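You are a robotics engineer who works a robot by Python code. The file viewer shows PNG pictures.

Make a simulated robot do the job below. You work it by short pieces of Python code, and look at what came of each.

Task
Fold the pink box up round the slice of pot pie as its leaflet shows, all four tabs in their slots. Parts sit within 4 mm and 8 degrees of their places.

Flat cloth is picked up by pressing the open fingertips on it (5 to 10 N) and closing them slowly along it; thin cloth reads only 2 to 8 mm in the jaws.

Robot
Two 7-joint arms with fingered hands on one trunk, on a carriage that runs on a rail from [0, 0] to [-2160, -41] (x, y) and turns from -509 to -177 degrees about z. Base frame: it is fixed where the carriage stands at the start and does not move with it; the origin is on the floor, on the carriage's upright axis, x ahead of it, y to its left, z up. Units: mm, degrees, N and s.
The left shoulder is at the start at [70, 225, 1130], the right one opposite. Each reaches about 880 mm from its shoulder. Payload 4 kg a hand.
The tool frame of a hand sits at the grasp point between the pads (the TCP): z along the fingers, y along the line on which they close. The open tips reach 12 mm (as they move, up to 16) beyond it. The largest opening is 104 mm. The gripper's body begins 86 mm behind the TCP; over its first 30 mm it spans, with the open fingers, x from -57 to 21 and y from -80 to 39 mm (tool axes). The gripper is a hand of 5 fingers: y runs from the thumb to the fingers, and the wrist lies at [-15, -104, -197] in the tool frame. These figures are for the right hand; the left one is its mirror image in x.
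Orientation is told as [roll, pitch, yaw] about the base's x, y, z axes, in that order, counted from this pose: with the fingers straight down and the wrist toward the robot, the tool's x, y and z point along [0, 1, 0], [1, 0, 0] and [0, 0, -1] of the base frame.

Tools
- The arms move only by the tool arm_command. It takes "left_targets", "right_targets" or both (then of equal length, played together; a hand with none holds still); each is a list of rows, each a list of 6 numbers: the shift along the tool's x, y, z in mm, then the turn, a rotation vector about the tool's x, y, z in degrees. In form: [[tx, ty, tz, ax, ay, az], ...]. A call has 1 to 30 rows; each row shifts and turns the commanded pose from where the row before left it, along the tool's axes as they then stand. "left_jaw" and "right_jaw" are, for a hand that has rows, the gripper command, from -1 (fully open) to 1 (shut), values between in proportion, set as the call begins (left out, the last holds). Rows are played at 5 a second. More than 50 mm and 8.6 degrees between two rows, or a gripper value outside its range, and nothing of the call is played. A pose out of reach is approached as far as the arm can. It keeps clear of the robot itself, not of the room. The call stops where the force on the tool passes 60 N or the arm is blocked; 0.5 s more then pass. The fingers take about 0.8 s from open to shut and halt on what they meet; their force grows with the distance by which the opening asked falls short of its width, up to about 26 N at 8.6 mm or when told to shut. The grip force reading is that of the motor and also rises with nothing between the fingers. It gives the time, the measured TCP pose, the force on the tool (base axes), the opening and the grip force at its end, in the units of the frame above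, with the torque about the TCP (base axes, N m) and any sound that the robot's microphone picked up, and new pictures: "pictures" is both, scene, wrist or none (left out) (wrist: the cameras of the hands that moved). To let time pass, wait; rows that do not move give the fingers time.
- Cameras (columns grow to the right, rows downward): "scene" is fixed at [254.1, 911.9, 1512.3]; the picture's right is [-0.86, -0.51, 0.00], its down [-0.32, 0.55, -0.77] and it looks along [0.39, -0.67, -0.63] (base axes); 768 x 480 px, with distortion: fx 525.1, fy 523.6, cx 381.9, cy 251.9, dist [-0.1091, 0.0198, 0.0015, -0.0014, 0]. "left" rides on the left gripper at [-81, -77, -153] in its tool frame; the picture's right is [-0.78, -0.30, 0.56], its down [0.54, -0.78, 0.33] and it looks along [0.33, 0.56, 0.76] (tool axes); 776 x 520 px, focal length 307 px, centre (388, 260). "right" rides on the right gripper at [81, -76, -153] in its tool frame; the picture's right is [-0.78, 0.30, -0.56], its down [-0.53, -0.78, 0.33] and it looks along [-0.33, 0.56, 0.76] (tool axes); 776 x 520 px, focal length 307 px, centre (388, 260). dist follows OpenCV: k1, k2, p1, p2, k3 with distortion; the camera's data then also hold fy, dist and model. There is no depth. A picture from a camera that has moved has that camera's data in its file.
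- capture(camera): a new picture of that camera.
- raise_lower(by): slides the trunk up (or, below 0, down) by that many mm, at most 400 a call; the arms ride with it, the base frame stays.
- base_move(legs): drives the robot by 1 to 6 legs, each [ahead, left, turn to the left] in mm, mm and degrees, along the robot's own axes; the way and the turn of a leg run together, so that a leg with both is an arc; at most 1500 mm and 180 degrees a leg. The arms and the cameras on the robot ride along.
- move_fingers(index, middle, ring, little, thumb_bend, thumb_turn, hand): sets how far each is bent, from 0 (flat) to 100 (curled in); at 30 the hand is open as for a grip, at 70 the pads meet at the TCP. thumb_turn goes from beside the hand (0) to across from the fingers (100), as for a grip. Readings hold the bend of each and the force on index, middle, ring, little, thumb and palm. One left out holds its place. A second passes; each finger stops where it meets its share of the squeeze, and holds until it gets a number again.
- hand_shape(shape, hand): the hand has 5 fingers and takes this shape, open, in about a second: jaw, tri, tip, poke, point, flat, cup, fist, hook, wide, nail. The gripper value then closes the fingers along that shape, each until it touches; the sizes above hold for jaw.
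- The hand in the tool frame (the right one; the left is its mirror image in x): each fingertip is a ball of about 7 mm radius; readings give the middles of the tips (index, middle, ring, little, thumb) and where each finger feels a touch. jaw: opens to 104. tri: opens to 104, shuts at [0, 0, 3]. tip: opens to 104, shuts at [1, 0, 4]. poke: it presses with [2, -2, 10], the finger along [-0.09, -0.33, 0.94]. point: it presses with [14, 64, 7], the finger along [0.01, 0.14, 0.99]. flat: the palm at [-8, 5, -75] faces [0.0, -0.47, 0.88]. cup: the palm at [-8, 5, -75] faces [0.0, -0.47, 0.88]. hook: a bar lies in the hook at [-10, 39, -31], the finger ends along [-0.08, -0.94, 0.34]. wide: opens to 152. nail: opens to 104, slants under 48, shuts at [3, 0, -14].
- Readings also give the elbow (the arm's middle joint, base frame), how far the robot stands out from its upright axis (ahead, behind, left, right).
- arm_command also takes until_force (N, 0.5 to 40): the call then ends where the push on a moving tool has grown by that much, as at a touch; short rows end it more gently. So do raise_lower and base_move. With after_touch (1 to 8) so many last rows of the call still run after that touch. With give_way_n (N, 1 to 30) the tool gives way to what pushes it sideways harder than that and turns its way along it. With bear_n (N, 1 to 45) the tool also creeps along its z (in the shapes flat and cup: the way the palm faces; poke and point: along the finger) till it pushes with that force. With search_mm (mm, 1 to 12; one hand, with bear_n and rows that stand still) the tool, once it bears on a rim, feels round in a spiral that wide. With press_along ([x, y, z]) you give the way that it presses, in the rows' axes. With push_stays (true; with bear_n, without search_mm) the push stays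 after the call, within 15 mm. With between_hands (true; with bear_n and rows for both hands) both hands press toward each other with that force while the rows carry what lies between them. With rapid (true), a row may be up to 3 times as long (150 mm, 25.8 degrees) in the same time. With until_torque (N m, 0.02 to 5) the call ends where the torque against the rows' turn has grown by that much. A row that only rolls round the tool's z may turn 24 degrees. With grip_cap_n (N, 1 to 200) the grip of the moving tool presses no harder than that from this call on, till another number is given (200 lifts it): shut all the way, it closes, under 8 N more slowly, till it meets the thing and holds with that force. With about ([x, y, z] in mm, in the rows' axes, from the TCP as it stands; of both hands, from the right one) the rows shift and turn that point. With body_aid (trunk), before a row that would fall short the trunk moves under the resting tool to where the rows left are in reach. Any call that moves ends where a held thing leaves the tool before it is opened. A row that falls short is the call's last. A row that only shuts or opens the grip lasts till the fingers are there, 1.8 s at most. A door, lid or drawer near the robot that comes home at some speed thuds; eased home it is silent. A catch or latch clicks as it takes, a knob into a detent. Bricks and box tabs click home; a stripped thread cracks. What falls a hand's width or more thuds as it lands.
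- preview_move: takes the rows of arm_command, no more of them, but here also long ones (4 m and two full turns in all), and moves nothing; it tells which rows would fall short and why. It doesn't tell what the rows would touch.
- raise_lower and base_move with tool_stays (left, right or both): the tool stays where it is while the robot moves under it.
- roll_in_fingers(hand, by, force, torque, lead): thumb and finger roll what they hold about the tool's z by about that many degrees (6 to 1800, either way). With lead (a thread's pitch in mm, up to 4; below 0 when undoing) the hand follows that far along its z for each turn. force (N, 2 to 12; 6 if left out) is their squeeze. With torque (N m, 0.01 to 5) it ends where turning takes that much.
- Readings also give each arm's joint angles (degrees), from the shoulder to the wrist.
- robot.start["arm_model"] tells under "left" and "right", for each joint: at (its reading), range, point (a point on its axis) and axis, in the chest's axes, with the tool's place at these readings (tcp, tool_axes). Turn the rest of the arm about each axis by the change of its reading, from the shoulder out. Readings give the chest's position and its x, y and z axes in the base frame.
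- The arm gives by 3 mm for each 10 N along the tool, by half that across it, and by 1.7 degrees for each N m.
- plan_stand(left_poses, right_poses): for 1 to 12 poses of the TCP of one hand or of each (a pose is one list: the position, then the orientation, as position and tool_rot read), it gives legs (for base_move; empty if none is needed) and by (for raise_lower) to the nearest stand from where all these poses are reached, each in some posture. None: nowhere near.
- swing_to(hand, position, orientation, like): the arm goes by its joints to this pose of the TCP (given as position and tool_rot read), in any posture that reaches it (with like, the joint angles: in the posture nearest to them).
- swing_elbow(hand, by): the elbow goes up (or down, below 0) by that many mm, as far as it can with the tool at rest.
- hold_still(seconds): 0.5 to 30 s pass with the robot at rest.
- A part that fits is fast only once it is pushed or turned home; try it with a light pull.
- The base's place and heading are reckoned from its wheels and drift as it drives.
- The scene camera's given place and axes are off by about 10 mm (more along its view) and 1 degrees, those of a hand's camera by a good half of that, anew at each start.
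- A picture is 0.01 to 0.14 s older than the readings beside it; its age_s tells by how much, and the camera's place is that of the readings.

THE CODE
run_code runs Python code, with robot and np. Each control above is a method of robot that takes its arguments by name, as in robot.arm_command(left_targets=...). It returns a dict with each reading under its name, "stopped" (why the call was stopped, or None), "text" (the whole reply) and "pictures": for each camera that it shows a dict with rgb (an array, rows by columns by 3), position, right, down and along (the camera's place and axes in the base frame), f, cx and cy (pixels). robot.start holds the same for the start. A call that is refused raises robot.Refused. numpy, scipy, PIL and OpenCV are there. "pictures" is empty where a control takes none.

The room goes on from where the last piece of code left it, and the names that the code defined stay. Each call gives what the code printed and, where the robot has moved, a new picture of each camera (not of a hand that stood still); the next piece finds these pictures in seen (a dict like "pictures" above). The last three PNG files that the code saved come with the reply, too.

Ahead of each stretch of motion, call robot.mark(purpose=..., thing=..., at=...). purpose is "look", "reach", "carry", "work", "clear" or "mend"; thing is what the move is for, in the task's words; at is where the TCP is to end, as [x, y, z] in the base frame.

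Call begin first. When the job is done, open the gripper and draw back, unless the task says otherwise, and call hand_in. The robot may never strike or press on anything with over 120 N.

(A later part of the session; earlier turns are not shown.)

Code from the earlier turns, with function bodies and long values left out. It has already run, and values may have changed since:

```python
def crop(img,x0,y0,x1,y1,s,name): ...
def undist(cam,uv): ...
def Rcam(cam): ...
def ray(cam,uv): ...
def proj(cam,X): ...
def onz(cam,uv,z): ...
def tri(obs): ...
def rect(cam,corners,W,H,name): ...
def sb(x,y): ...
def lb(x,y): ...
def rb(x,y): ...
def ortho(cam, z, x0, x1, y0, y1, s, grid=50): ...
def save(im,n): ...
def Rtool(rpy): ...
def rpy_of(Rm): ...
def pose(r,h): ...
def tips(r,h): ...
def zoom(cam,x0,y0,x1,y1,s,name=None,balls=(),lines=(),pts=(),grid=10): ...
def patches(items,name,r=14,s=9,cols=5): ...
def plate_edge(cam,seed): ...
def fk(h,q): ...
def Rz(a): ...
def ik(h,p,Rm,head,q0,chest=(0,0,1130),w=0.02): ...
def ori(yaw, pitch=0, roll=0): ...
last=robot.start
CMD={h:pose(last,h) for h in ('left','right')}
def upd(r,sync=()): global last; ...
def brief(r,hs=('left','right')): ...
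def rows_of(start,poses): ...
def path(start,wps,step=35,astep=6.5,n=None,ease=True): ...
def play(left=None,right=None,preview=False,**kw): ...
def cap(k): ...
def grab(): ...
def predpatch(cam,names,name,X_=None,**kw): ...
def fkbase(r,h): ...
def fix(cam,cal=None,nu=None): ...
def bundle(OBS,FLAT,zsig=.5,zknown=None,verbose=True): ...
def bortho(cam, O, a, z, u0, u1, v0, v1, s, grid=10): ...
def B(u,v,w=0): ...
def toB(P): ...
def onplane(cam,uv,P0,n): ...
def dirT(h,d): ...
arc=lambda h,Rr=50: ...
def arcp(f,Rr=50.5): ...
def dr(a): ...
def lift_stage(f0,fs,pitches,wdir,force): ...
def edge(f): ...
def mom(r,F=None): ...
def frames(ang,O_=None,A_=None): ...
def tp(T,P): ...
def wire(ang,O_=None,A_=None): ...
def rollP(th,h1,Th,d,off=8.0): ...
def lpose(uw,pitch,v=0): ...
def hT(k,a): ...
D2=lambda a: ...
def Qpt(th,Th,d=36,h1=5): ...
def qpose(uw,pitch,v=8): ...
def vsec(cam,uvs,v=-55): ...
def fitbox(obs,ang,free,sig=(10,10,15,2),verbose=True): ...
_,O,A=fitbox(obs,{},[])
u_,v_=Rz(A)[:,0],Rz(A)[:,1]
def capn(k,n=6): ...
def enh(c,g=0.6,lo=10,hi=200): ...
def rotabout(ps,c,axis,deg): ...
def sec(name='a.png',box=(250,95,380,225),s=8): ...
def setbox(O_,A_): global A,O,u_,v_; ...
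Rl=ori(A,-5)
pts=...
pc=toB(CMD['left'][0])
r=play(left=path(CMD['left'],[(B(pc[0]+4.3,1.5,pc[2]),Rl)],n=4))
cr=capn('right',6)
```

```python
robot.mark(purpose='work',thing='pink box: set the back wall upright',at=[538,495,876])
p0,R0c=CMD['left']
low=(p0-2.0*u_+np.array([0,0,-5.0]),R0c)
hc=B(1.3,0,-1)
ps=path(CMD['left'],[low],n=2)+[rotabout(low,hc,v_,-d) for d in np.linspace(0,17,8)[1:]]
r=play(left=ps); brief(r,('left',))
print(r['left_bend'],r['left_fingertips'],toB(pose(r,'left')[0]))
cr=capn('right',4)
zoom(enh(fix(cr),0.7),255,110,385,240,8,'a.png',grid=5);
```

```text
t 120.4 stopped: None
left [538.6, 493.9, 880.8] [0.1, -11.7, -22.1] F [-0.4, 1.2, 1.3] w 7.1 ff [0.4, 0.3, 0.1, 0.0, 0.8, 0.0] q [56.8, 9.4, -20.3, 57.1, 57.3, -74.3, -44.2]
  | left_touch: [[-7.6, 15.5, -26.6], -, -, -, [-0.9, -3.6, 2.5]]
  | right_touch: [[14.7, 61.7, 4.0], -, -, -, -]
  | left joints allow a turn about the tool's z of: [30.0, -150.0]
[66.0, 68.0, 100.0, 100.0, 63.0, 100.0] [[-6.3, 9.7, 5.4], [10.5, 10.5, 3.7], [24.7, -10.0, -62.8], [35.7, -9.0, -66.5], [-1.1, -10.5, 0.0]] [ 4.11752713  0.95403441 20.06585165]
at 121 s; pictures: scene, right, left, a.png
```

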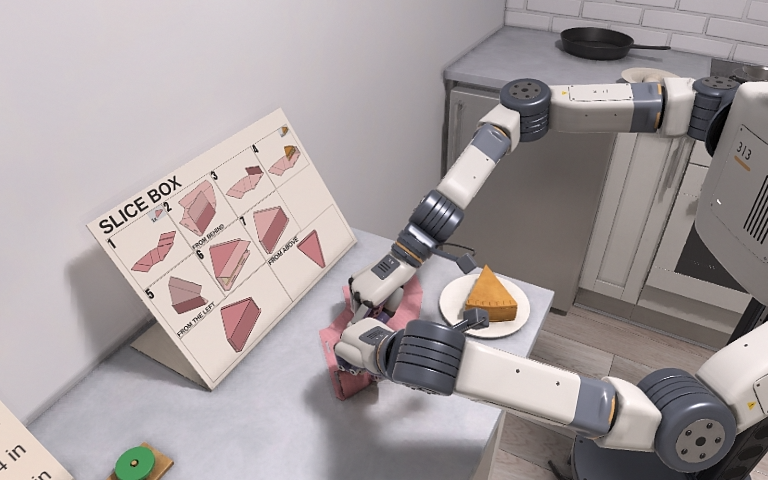

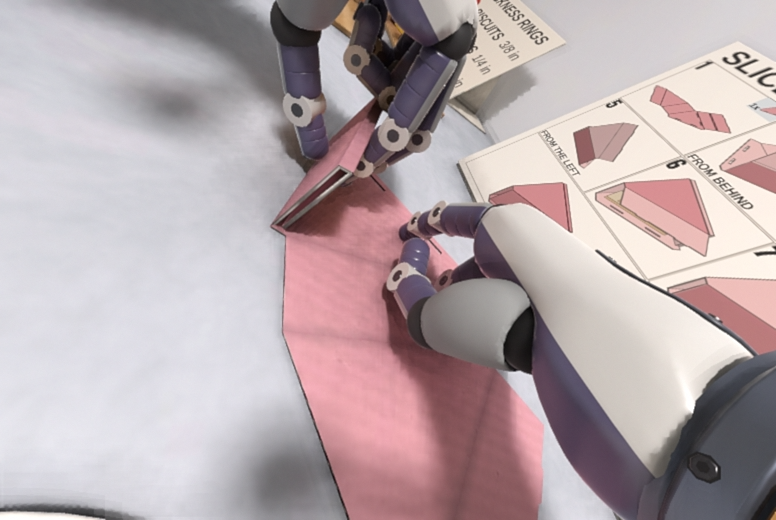

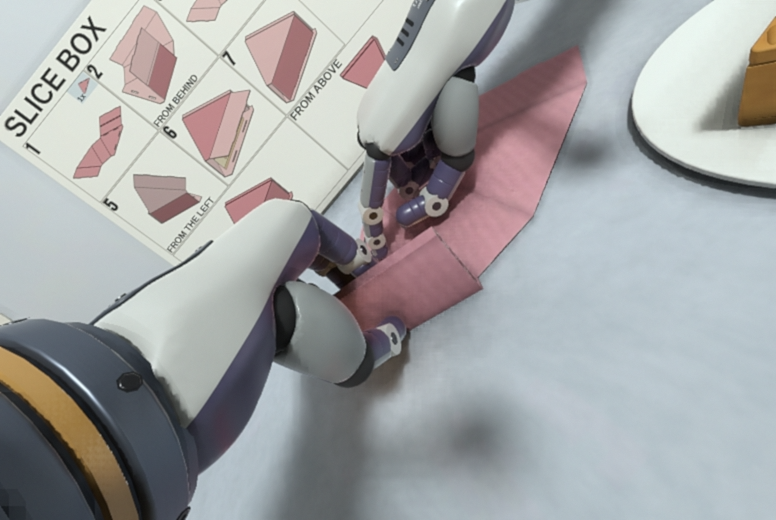

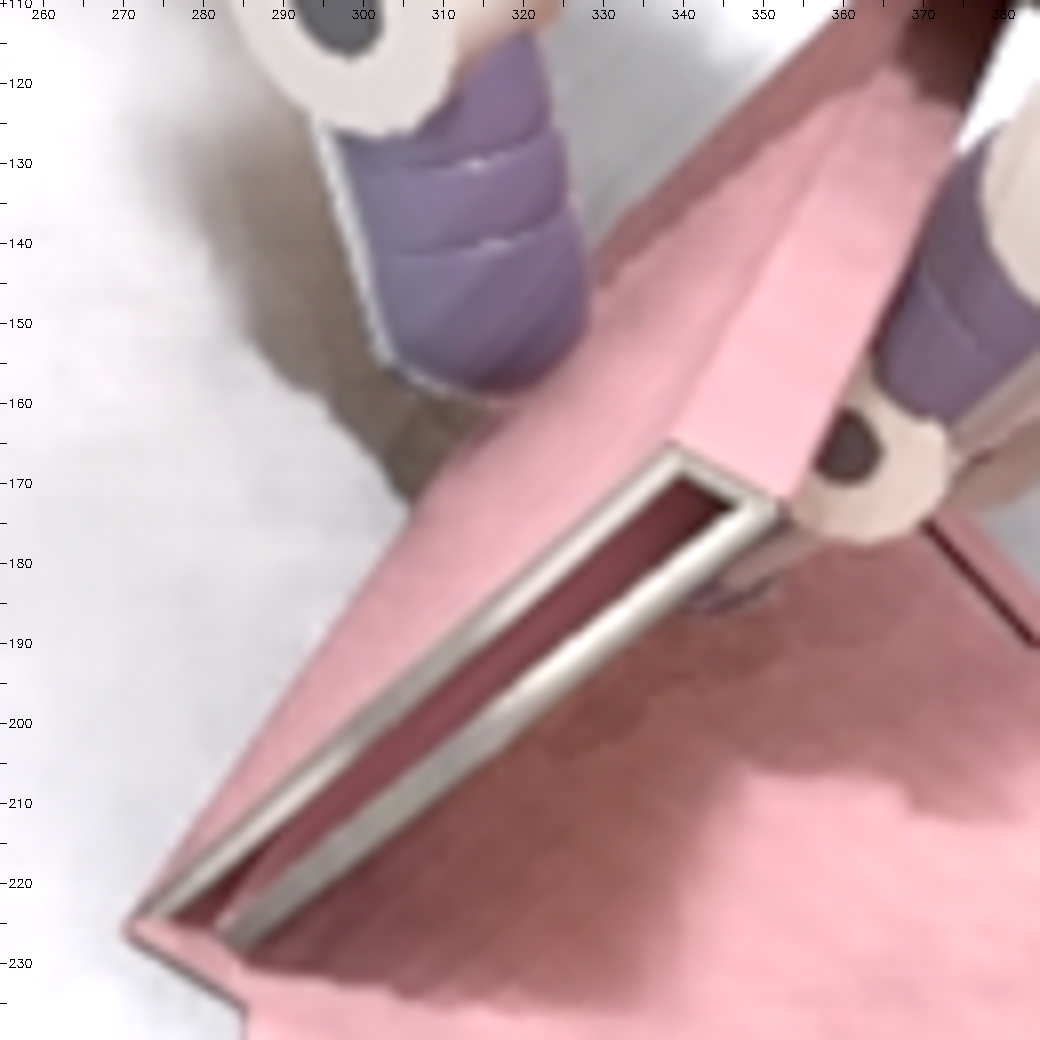

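```python
pts={'floorcorner':(269.5,225.5),'wallbot':(273,224.2),'flapbot':(283,227),'stripTopL':(338.7,164),'stripTopR':(353.3,172.3),'inL':(340,168.8),'inR':(346.8,172.7)}
for v in (-55,):
    print(v,{k:vsec(cr,[p],v)[0][[0,2]].tolist() for k,p in pts.items()})
print([toB(t).round(1) for t in tips(last,'left')], toB(CMD['left'][0]))
zoom(enh(fix(cr),0.7),260,30,460,230,5,'a.png',grid=10);
```

```text
-55 {'floorcorner': [-0.6, -1.3], 'wallbot': [0.4, 0.7], 'flapbot': [4.9, 2.7], 'stripTopL': [8.5, 49.1], 'stripTopR': [14.9, 50.1], 'inL': [10.0, 47.7], 'inR': [13.0, 48.2]}
[array([14.7, -5.3, 16.7]), array([15.1, 11.5, 18.6]), array([-18.4,  25.5,  79.6]), array([-18.2,  36.5,  83.4]), array([-6.2, -0.1, 17.9])] [ 6.96823414  1.5        18.68314265]
at 121 s; pictures: a.png
```

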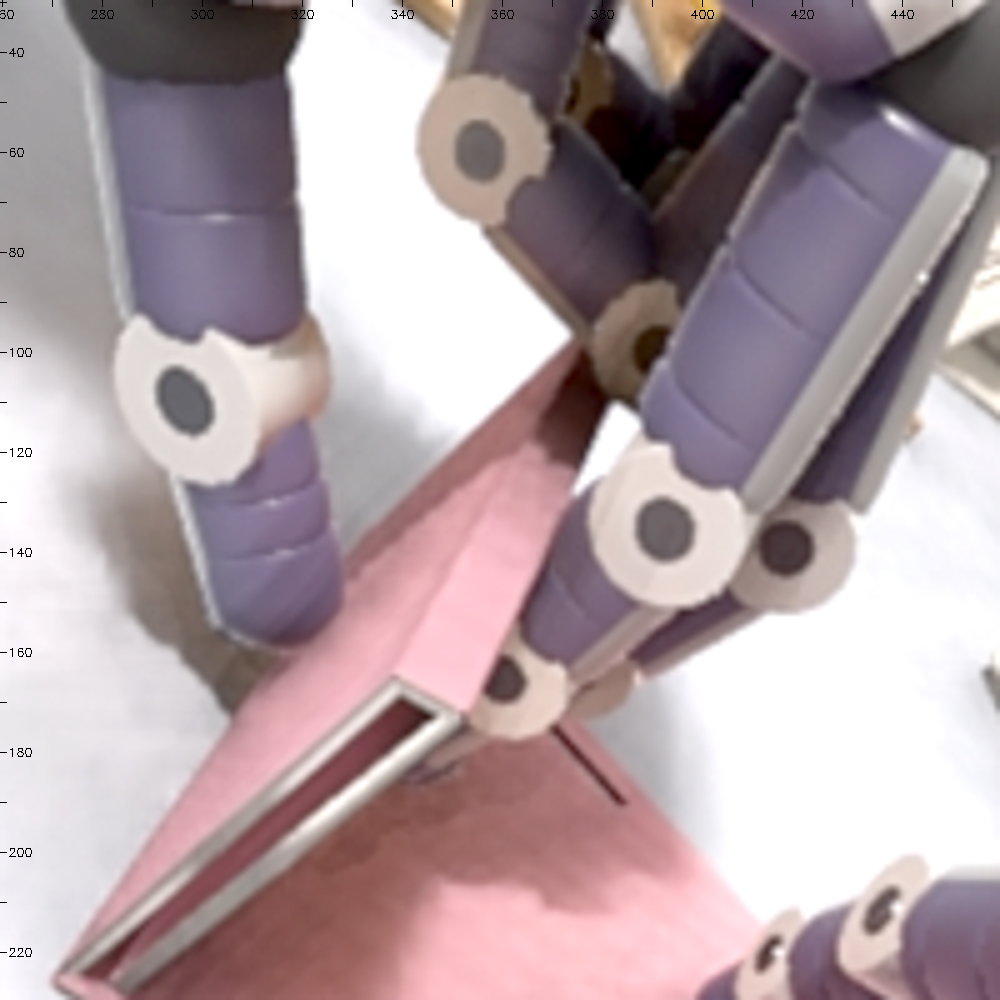

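```python
cr=capn('right',10); cl=capn('left',6)
zoom(enh(fix(cr),0.6),262,200,312,240,20,'a.png',grid=5)
zoom(enh(fix(cl),0.6),410,215,500,305,11,'b.png',grid=5);
```

```text
at 121 s; pictures: a.png, b.png
```

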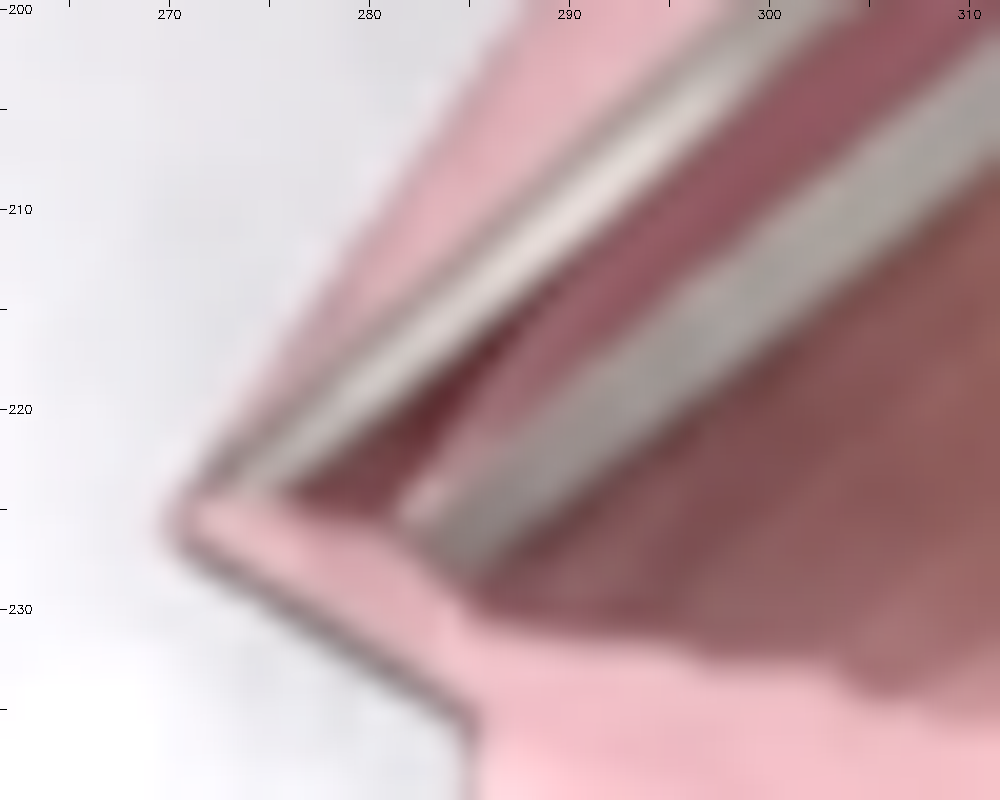

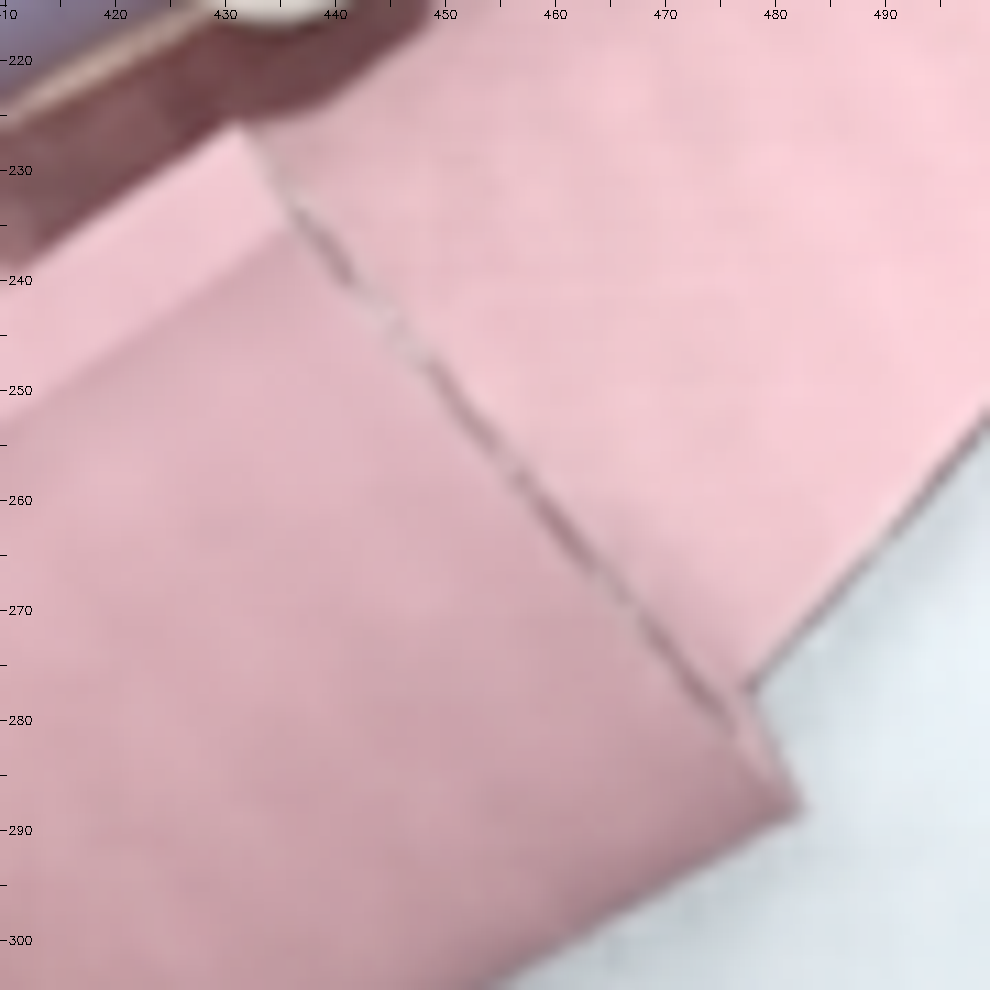

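```python
zoom(fix(cr),320,150,370,190,20,'a.png',grid=5)
for nm,p in {'wallbotL':(271.3,223.3),'wallbotR':(275.5,225),'flapbotL':(281.5,225.5),'flapbotR':(285.5,228.7),'fl0':(270,226),'fl1':(285.5,235)}.items():
    print(nm,vsec(cr,[p],-55))
```

```text
wallbotL [[ -0.5 -55.    0.6]]
wallbotR [[  1.5 -55.    1.2]]
flapbotL [[  3.9 -55.    3. ]]
flapbotR [[  6.2 -55.    2.7]]
fl0 [[ -0.3 -55.   -1.4]]
fl1 [[  8. -55.  -1.]]
at 121 s; pictures: a.png
```

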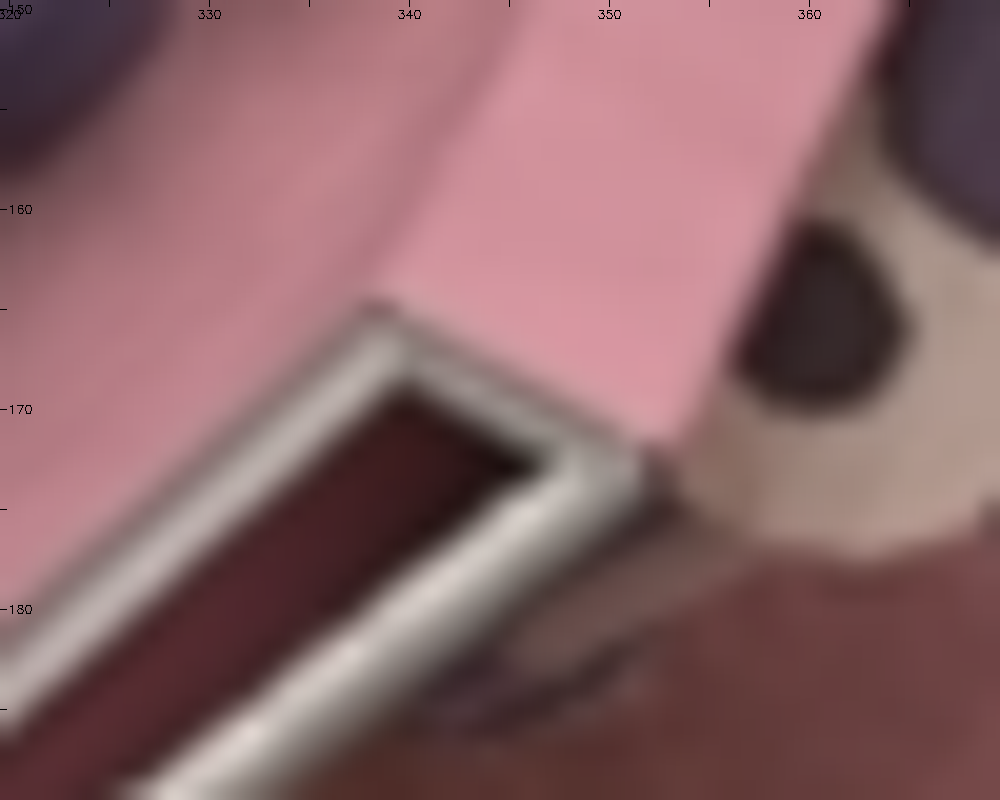

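```python
robot.mark(purpose='reach',thing='top fold of the back wall',at=B(9,1.5,65).round().tolist())
ps=path(CMD['left'],[(B(8.5,1.5,42),ori(A,8)),(B(10.5,1.5,66),ori(A,2))],step=12,astep=3)
r=play(left=ps,left_jaw=1-2*22/104); brief(r,('left',))
r=play(left=[CMD['left']],left_jaw=1); brief(r,('left',))
print(r['left_bend'],r['left_fingertips'],toB(pose(r,'left')[0]))
print([toB(t).round(1) for t in tips(last,'left')])
cr=capn('right',4)
zoom(enh(fix(cr),0.7),255,40,445,240,5,'a.png',grid=10);
```

```text
t 122.2 stopped: None
left [543.1, 492.4, 928.6] [-0.1, -1.9, -22.2] F [0.0, 0.1, 0.5] w 21.8 ff [0.0, 0.1, 0.1, 0.0, 0.1, 0.0] q [67.4, 6.8, -24.9, 49.9, 53.2, -82.5, -39.0]
  | right_touch: [[13.9, 61.1, 3.8], -, -, -, -]
  | left joints allow a turn about the tool's z of: [20.0, -130.0]
t 123.5 stopped: None
left [543.0, 492.8, 928.4] [-0.2, -2.0, -22.2] F [0.0, 0.1, 0.8] w 0.0 ff [0.1, 0.1, 0.1, 0.0, 0.1, 0.0] q [67.3, 6.9, -24.9, 50.0, 53.2, -82.5, -39.0]
  | left_mean force: [-0.05, -0.12, 0.12]
  | right_mean force: [1.8, -0.44, 7.19]
  | right_touch: [[13.4, 60.3, 3.6], -, -, -, -]
  | left joints allow a turn about the tool's z of: [20.0, -130.0]
[71.0, 71.0, 96.0, 97.0, 70.0, 100.0] [[-8.2, 1.9, 4.3], [7.7, 1.7, 2.9], [25.2, -6.9, -57.4], [36.3, -7.7, -63.8], [-0.2, -3.9, 2.3]] [ 8.60789141  1.59170877 67.66585165]
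[array([10.6, -6.6, 63.5]), array([10.4,  9.3, 64.8]), array([ -0.3,  27. , 124.7]), array([ -1.3,  38.1, 131. ]), array([ 4.8,  1.4, 65.2])]
at 124 s; pictures: scene, left, a.png
```

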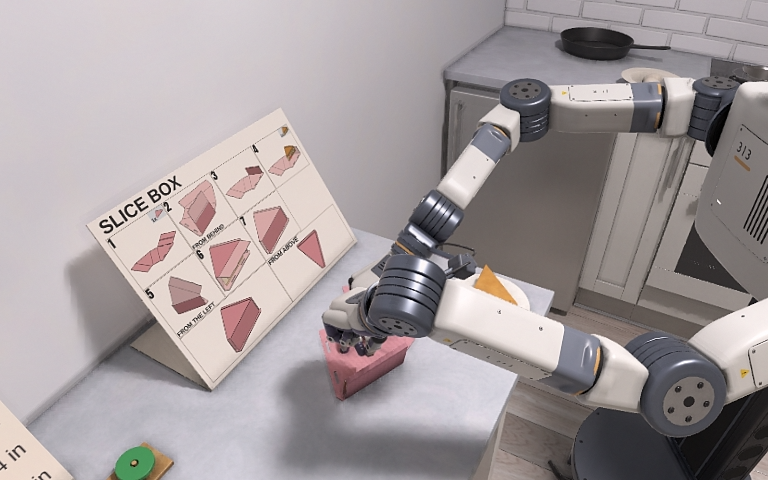

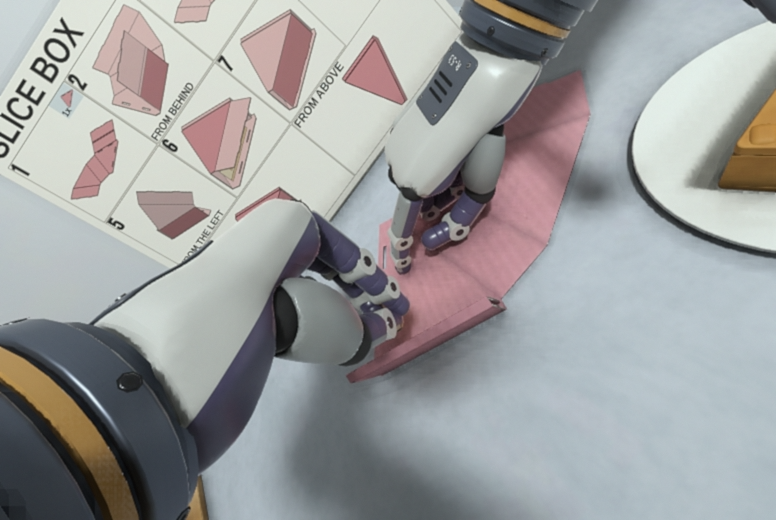

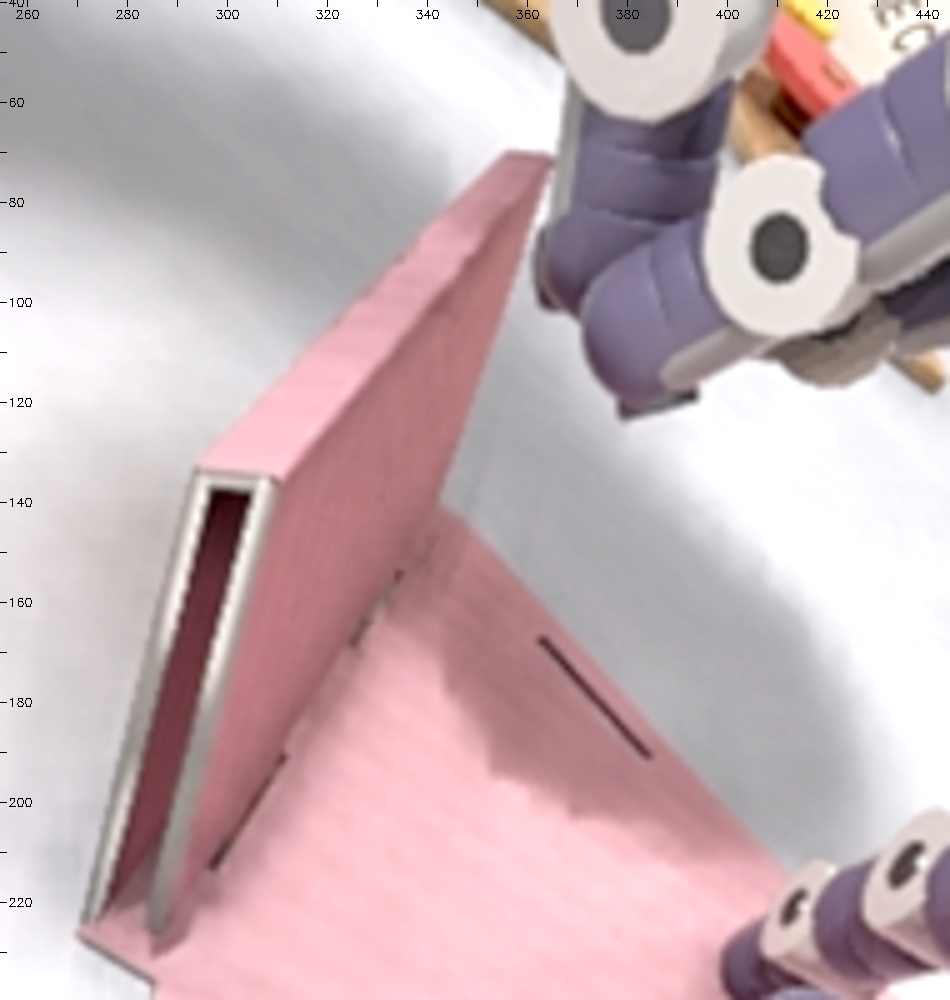

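```python
pts={'floorcorner':(270,226.3),'wallbot':(273,224),'flapbot':(285.5,226.5),'stripTopL':(294,132.5),'stripTopR':(310.5,135.3)}
print({k:vsec(cr,[p],-54)[0][[0,2]].tolist() for k,p in pts.items()})
T=tips(last,'left'); OFF=3.0*u_
zoom(enh(fix(cr),0.8),340,50,440,150,9,'b.png',balls=[(T[0]+OFF,7),(T[4]+OFF,7)])
TH=np.array([0,-10,2.5])
def thpose(uw,pitch,v=1.5):
    Rm=ori(A,pitch); return (B(uw[0],v,uw[1])-OFF-Rm@TH,Rm)
def wallpt(lam,n,s):   # n forward of wall's outer face, s above its top corner
    l=np.radians(lam); N=np.array([np.cos(l),-np.sin(l)]); S=np.array([np.sin(l),np.cos(l)])
    return np.array([0.7,-0.9])+(n-0.9)*N+(50.4+s)*S
print(wallpt(-13.7,0,0),wallpt(10.6,0,0))
g0=thpose(wallpt(-13.7,-12,1),52)
mid=(B(-10,1.5,70),ori(A,35))
ps=path(CMD['left'],[mid,g0],astep=7)
print(len(ps),toB(g0[0])); play(left=ps,preview=True)
```

```text
{'floorcorner': [-0.4, -3.5], 'wallbot': [0.2, -1.0], 'flapbot': [5.6, 2.1], 'stripTopL': [-11.5, 47.0], 'stripTopR': [-5.9, 50.4]}
[-12.11103677  47.85292132] [ 9.08650626 48.80549781]
9 [-22.81987649   1.5         55.40167391]
every row is in reach
left fingertips at the last pose, as now bent (base frame): [[514.0, 496.0, 916.0], [519.0, 511.0, 917.0], [476.0, 547.0, 947.0], [475.0, 559.0, 950.0], [512.0, 505.0, 913.0]]
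at 124 s; pictures: scene, b.png
```

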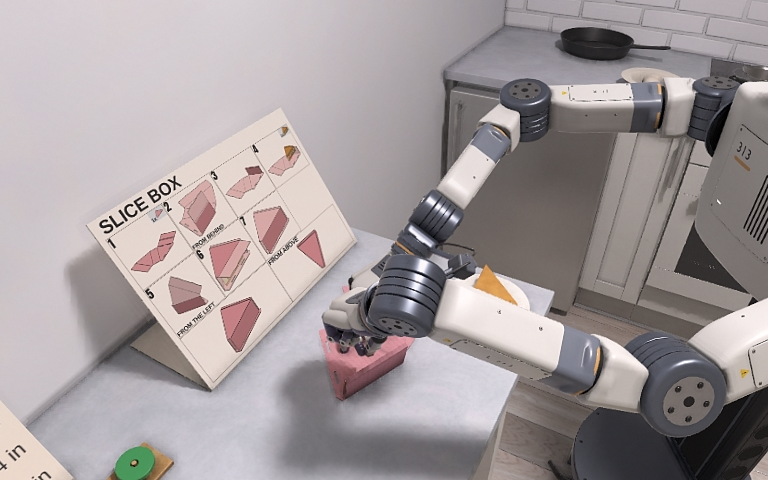

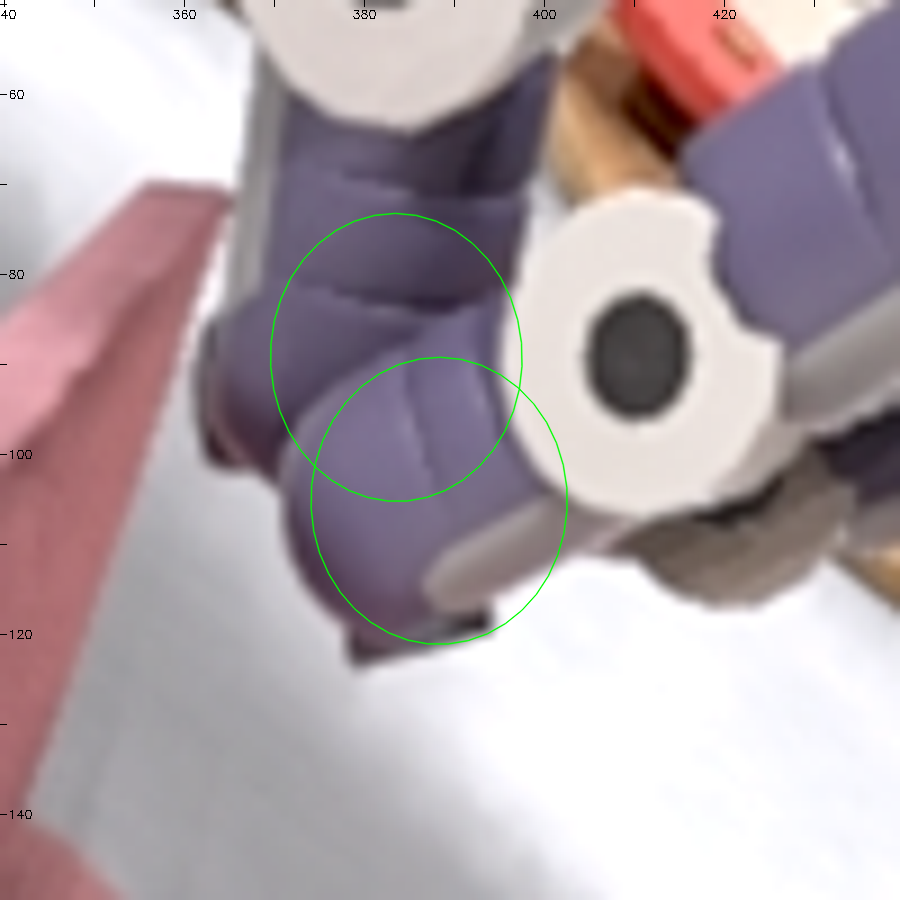

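```python
OFF=2.0*u_
g0=thpose(wallpt(-13.7,-11,2),52)
ps=path(CMD['left'],[mid,g0],astep=7)
robot.mark(purpose='reach',thing='top fold of the back wall',at=g0[0].round().tolist())
r=play(left=ps,left_jaw=1-2*5/104); brief(r,('left',))
print(r['left_bend'],r['left_fingertips'],toB(pose(r,'left')[0]),toB(CMD['left'][0]))
T=tips(last,'left'); print([toB(t).round(1) for t in T])
cr=capn('right',4)
zoom(enh(fix(cr),0.8),255,20,405,240,4.6,'a.png',grid=10,balls=[(T[0]+OFF,7),(T[4]+OFF,7)]);
```

```text
t 125.9 stopped: None
left [513.7, 504.0, 917.9] [0.1, -52.1, -22.0] F [0.3, 0.0, -0.5] w 4.6 ff [0.1, 0.0, 0.0, 0.1, 0.0, 0.0] q [39.1, 12.4, -4.4, 67.7, 92.0, -60.1, -70.4]
  | right_touch: [[14.4, 61.7, 5.0], -, -, -, -]
  | left joints allow a turn about the tool's z of: [100.0, -110.0]
[68.0, 68.0, 95.0, 96.0, 68.0, 100.0] [[-9.5, 9.8, 4.6], [7.7, 10.0, 3.7], [25.8, -7.0, -55.0], [36.0, -7.3, -61.9], [0.1, -10.2, 2.9]] [-22.75289612   0.93519857  57.16585165] [-21.08516551   1.5         56.61006117]
[array([-13.1,  -8.5,  62.1]), array([-13.7,   8.7,  62.8]), array([-70.5,  26.5,  85.5]), array([-76.2,  36.7,  89.5]), array([-26.7,   1. ,  47.3])]
at 126 s; pictures: scene, left, a.png
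```

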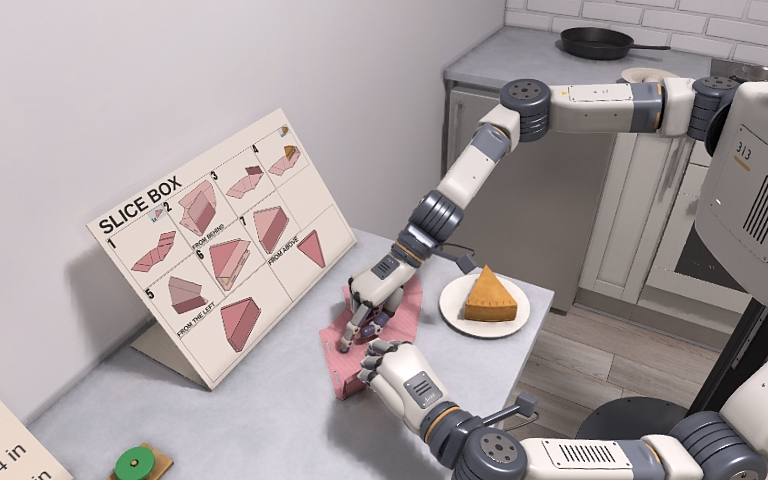

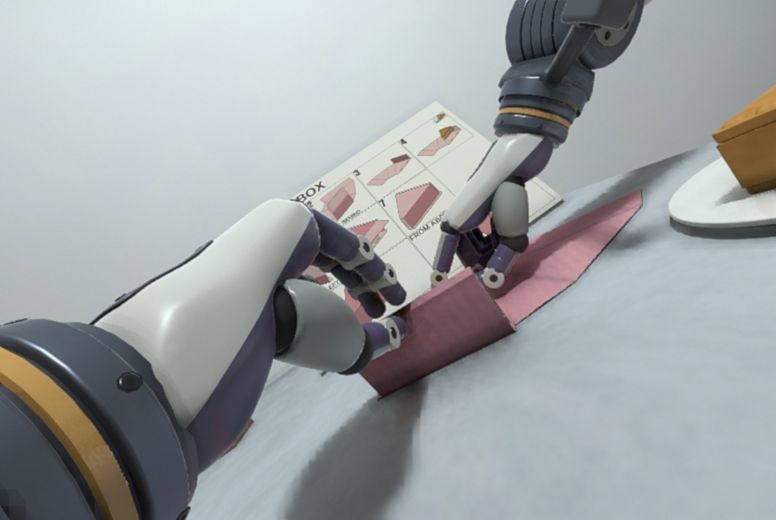

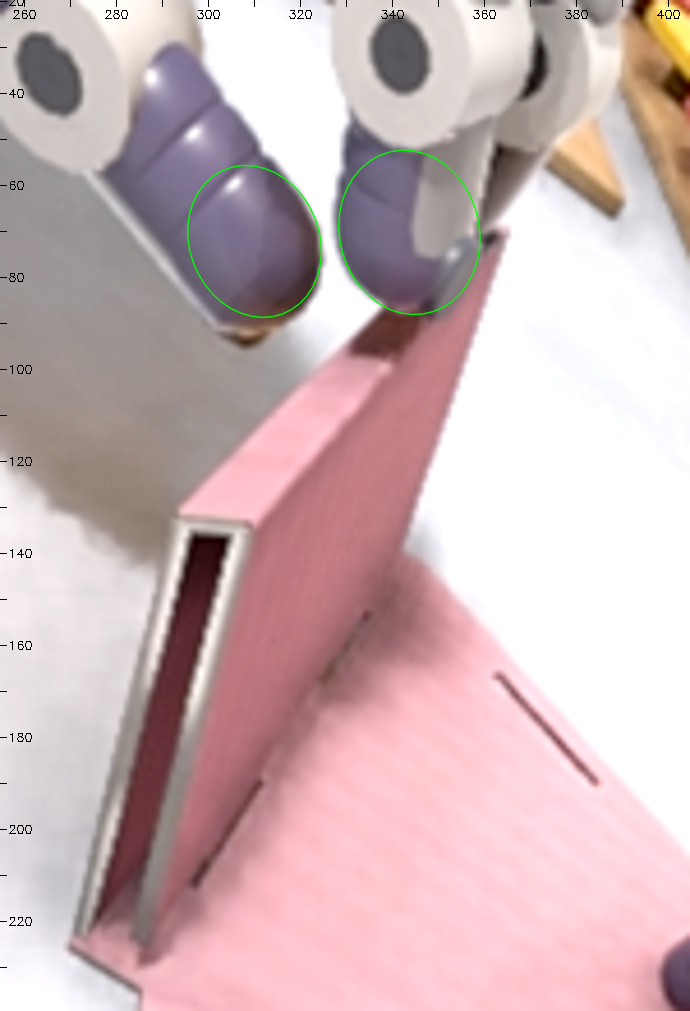

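```python
TH=np.array([0,-10.2,2.9]); OFF=(2.0-1.6)*u_+np.array([0,0,0.4])
lams=np.linspace(-13.7,16,9)
ps=[thpose(wallpt(l,-6.8,-0.5),52-(l+13.7)*24/29.7) for l in lams]
robot.mark(purpose='work',thing='pink box: back wall tabs into their slots',at=ps[-1][0].round().tolist())
r=play(left=ps); brief(r,('left',))
print(r['left_bend'],r['left_fingertips'],toB(pose(r,'left')[0]),toB(CMD['left'][0]))
T=tips(last,'left'); print([toB(t).round(1) for t in T])
cr=capn('right',4)
zoom(enh(fix(cr),0.8),255,60,435,240,5.5,'a.png',grid=10,balls=[(T[0]+2*u_,7),(T[4]+2*u_,7)]);
```

```text
t 128.2 stopped: None
left [547.7, 490.9, 917.9] [-0.2, -27.8, -21.9] F [-1.5, -0.1, 1.2] w 5.4 ff [0.1, 0.0, 0.0, 0.1, 2.2, 0.0] q [52.8, 13.8, -20.2, 63.4, 72.1, -64.3, -47.6]
  | left_touch: [-, -, -, -, [0.6, -7.6, 6.6]]
  | right_touch: [[14.3, 60.5, 3.6], -, -, -, -]
  | left joints allow a turn about the tool's z of: [40.0, -170.0]
  | heard: click, click
[68.0, 68.0, 95.0, 96.0, 68.0, 100.0] [[-9.5, 9.8, 4.6], [7.7, 10.0, 3.7], [25.8, -7.0, -55.0], [36.0, -7.3, -61.9], [-0.2, -12.0, 3.3]] [13.67739924  1.60121694 57.16585165] [14.29718691  1.5        56.13852423]
[array([24.5, -7.9, 57.7]), array([24.2,  9.3, 58.5]), array([-18.2,  27.5, 102.5]), array([-21.7,  37.7, 108.4]), array([ 4.6,  1.4, 48.7])]
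at 128 s; pictures: scene, left, a.png
```

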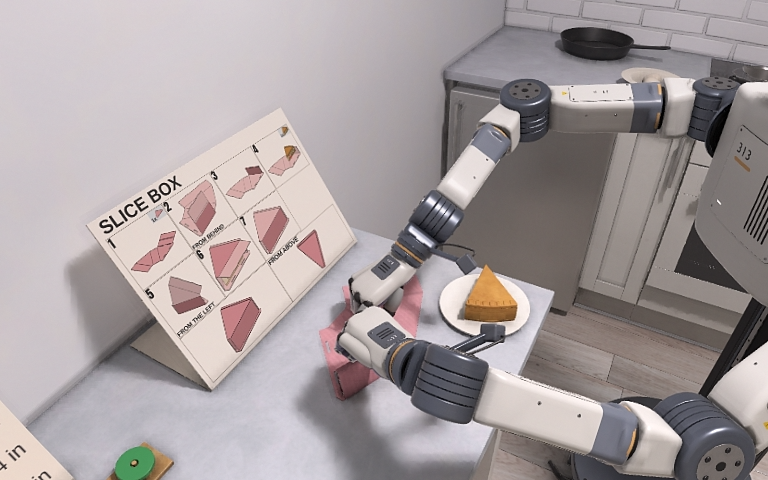

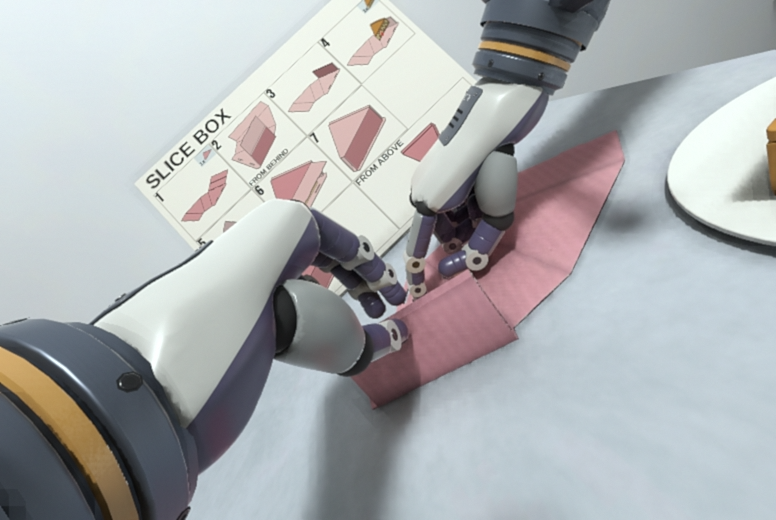

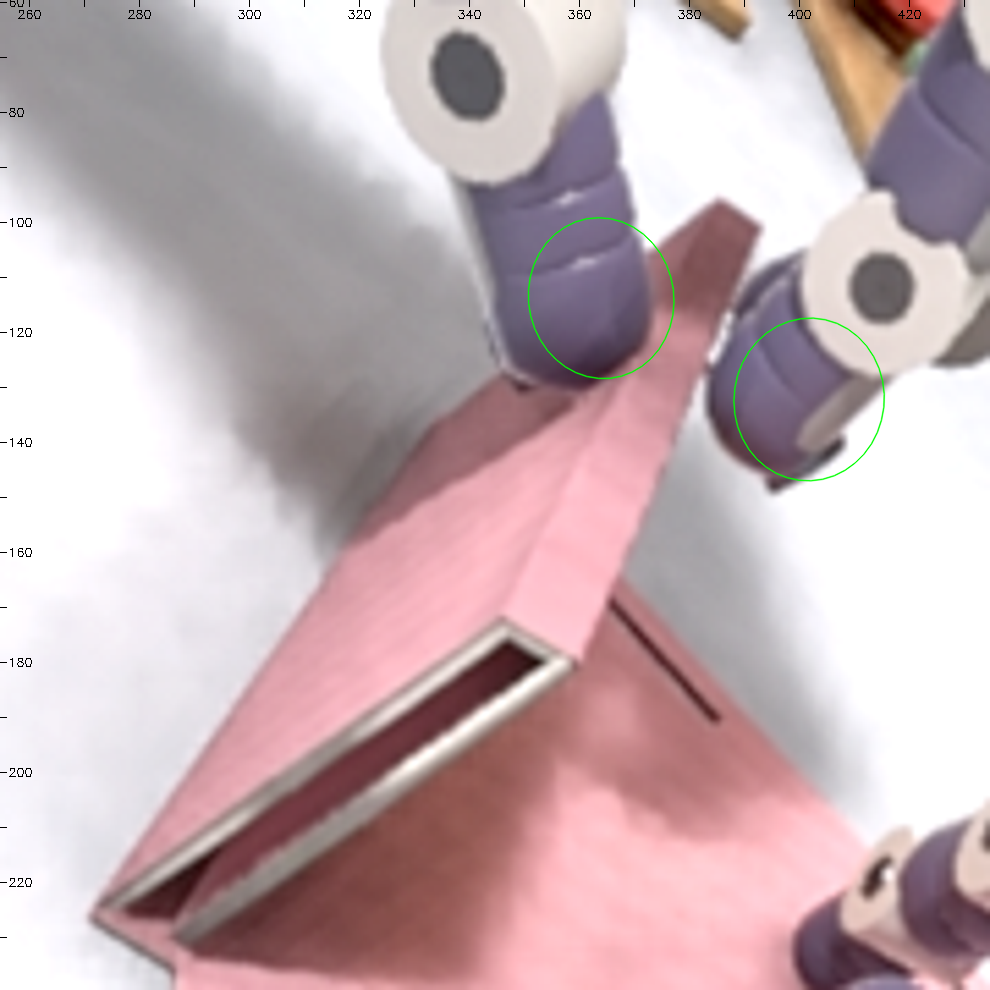

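```python
cr=capn('right',10)
zoom(enh(fix(cr),0.6),262,200,312,240,20,'a.png',grid=5)
zoom(fix(cr),325,158,375,198,20,'b.png',grid=5)
```

```text
at 128 s; pictures: a.png, b.png
```

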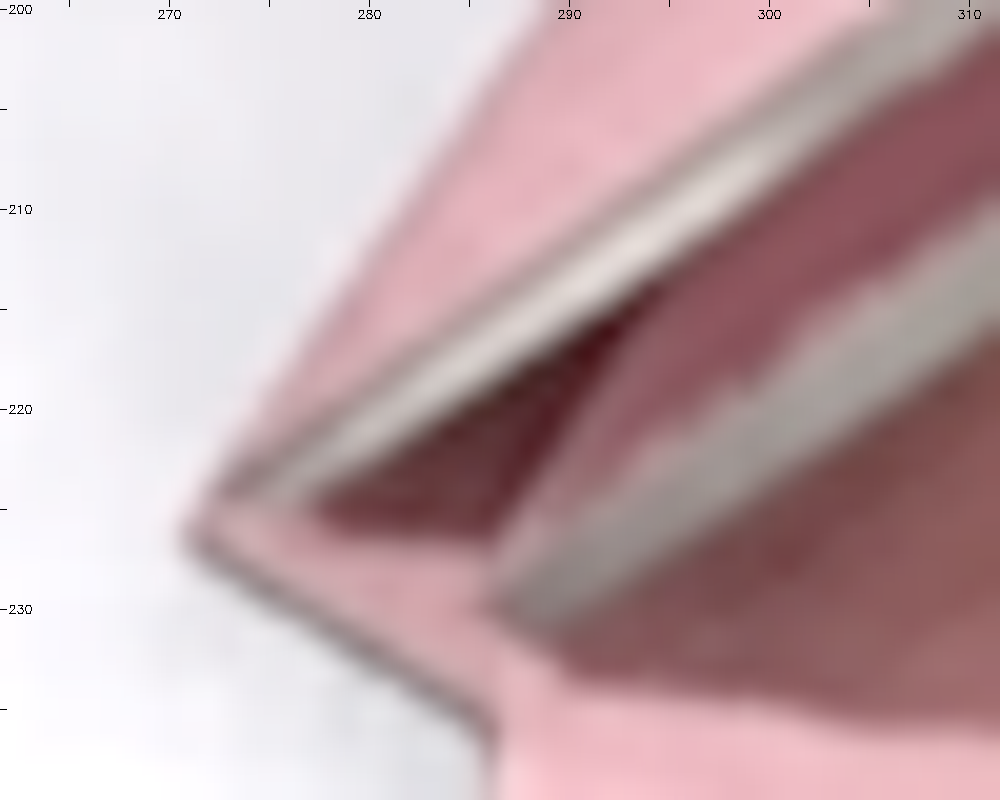

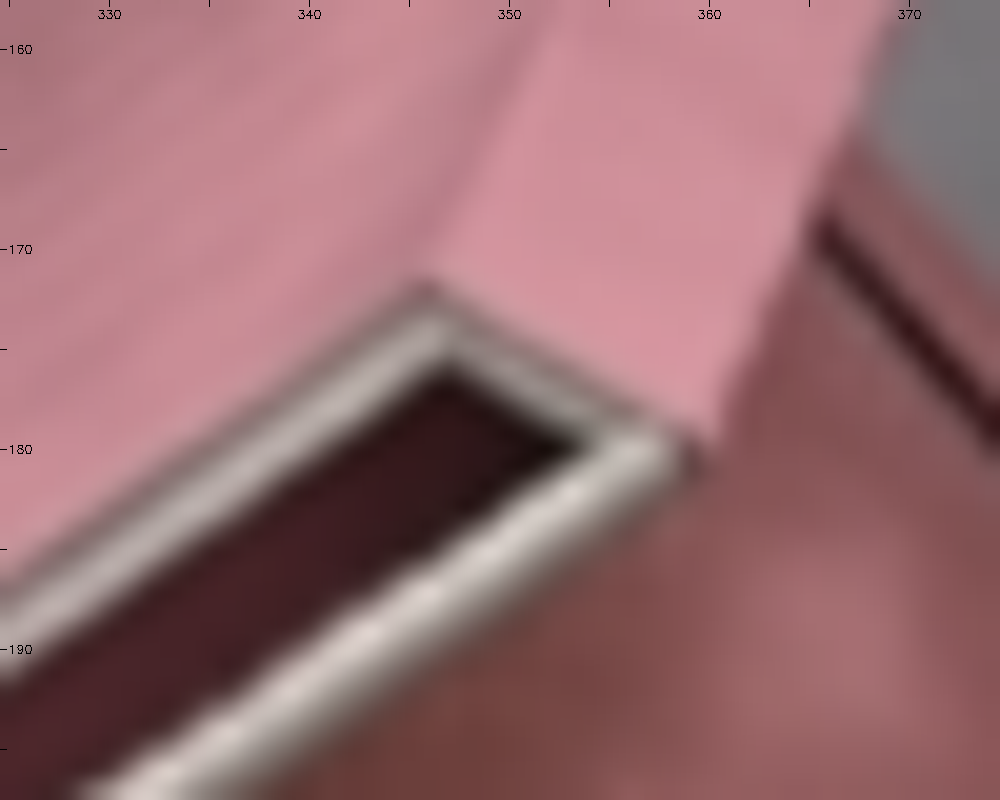

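```python
pts={'fl0':(270.7,226.3),'wallbot':(274.3,224.5),'flapbotL':(286,229),'flapbotR':(290,231.8),'stripTopL':(346,171.2),'stripTopR':(360.3,180),'inL':(347,175.5),'inR':(353.7,179.8)}
print({k:vsec(cr,[p],-54)[0][[0,2]].tolist() for k,p in pts.items()})
print('index ball',vsec(cr,[(397,132)],-8),'thumb ball',vsec(cr,[(359,115)],1.4))
```

```text
{'fl0': [-0.3, -3.7], 'wallbot': [0.7, -1.3], 'flapbotL': [6.3, 0.4], 'flapbotR': [8.6, 0.2], 'stripTopL': [12.3, 46.9], 'stripTopR': [19.0, 47.6], 'inL': [13.7, 45.5], 'inR': [16.9, 45.8]}
index ball [[24.6 -8.  56.3]] thumb ball [[ 4.9  1.4 46.5]]
at 128 s; pictures: none, as the robot has not moved
```

```python
p0,R0c=CMD['left']
l=np.radians(12); Sd=np.sin(l)*u_+np.cos(l)*np.array([0,0,1.]); Nd=np.cos(l)*u_-np.sin(l)*np.array([0,0,1.])
p1=p0-2.3*u_-np.array([0,0,2.5])
ps=[(p1,R0c)]+[(p1-d*Nd,R0c) for d in (0.3,1,2,3,3.5,3.5,3.5)]
r=play(left=ps,bear_n=26,press_along=dirT('left',-Sd),push_stays=True); brief(r,('left',))
print(r['left_bend'],r['left_fingertips'],toB(pose(r,'left')[0]))
T=tips(last,'left'); print([toB(t).round(1) for t in T])
cr=capn('right',6)
zoom(enh(fix(cr),0.8),255,60,435,240,5.5,'a.png',grid=10,balls=[(T[0],7),(T[4],7)]);
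```

```text
t 130.4 stopped: None
left [534.3, 496.8, 881.0] [0.5, -28.1, -22.2] F [-2.6, 1.8, 9.4] w 5.2 ff [0.4, 0.2, 8.1, 0.0, 2.9, 0.0] q [48.7, 14.6, -19.2, 63.6, 73.6, -62.4, -52.3]
  | left_mean force: [-1.82, 0.65, 5.86]
  | left_touch: [-, -, [28.5, 12.6, -28.5], -, [-1.3, -5.8, 5.9]]
  | right_mean force: [1.86, -0.59, 7.04]
  | right_touch: [[13.5, 60.8, 4.5], -, -, -, -]
  | left joints allow a turn about the tool's z of: [40.0, -180.0]
[69.0, 69.0, 95.0, 96.0, 68.0, 100.0] [[-8.0, 8.0, 4.2], [8.7, 9.3, 3.4], [25.8, -7.0, -55.0], [36.0, -7.3, -61.9], [-0.9, -11.2, 2.9]] [-0.95794586  2.02154269 20.26585165]
[array([ 8.1, -6. , 20.3]), array([ 8.8, 10.7, 21.7]), array([-33.1,  27.4,  65.7]), array([-36.6,  37.5,  71.7]), array([-9.5,  1.2, 12.4])]
at 130 s; pictures: scene, right, left, a.png
```

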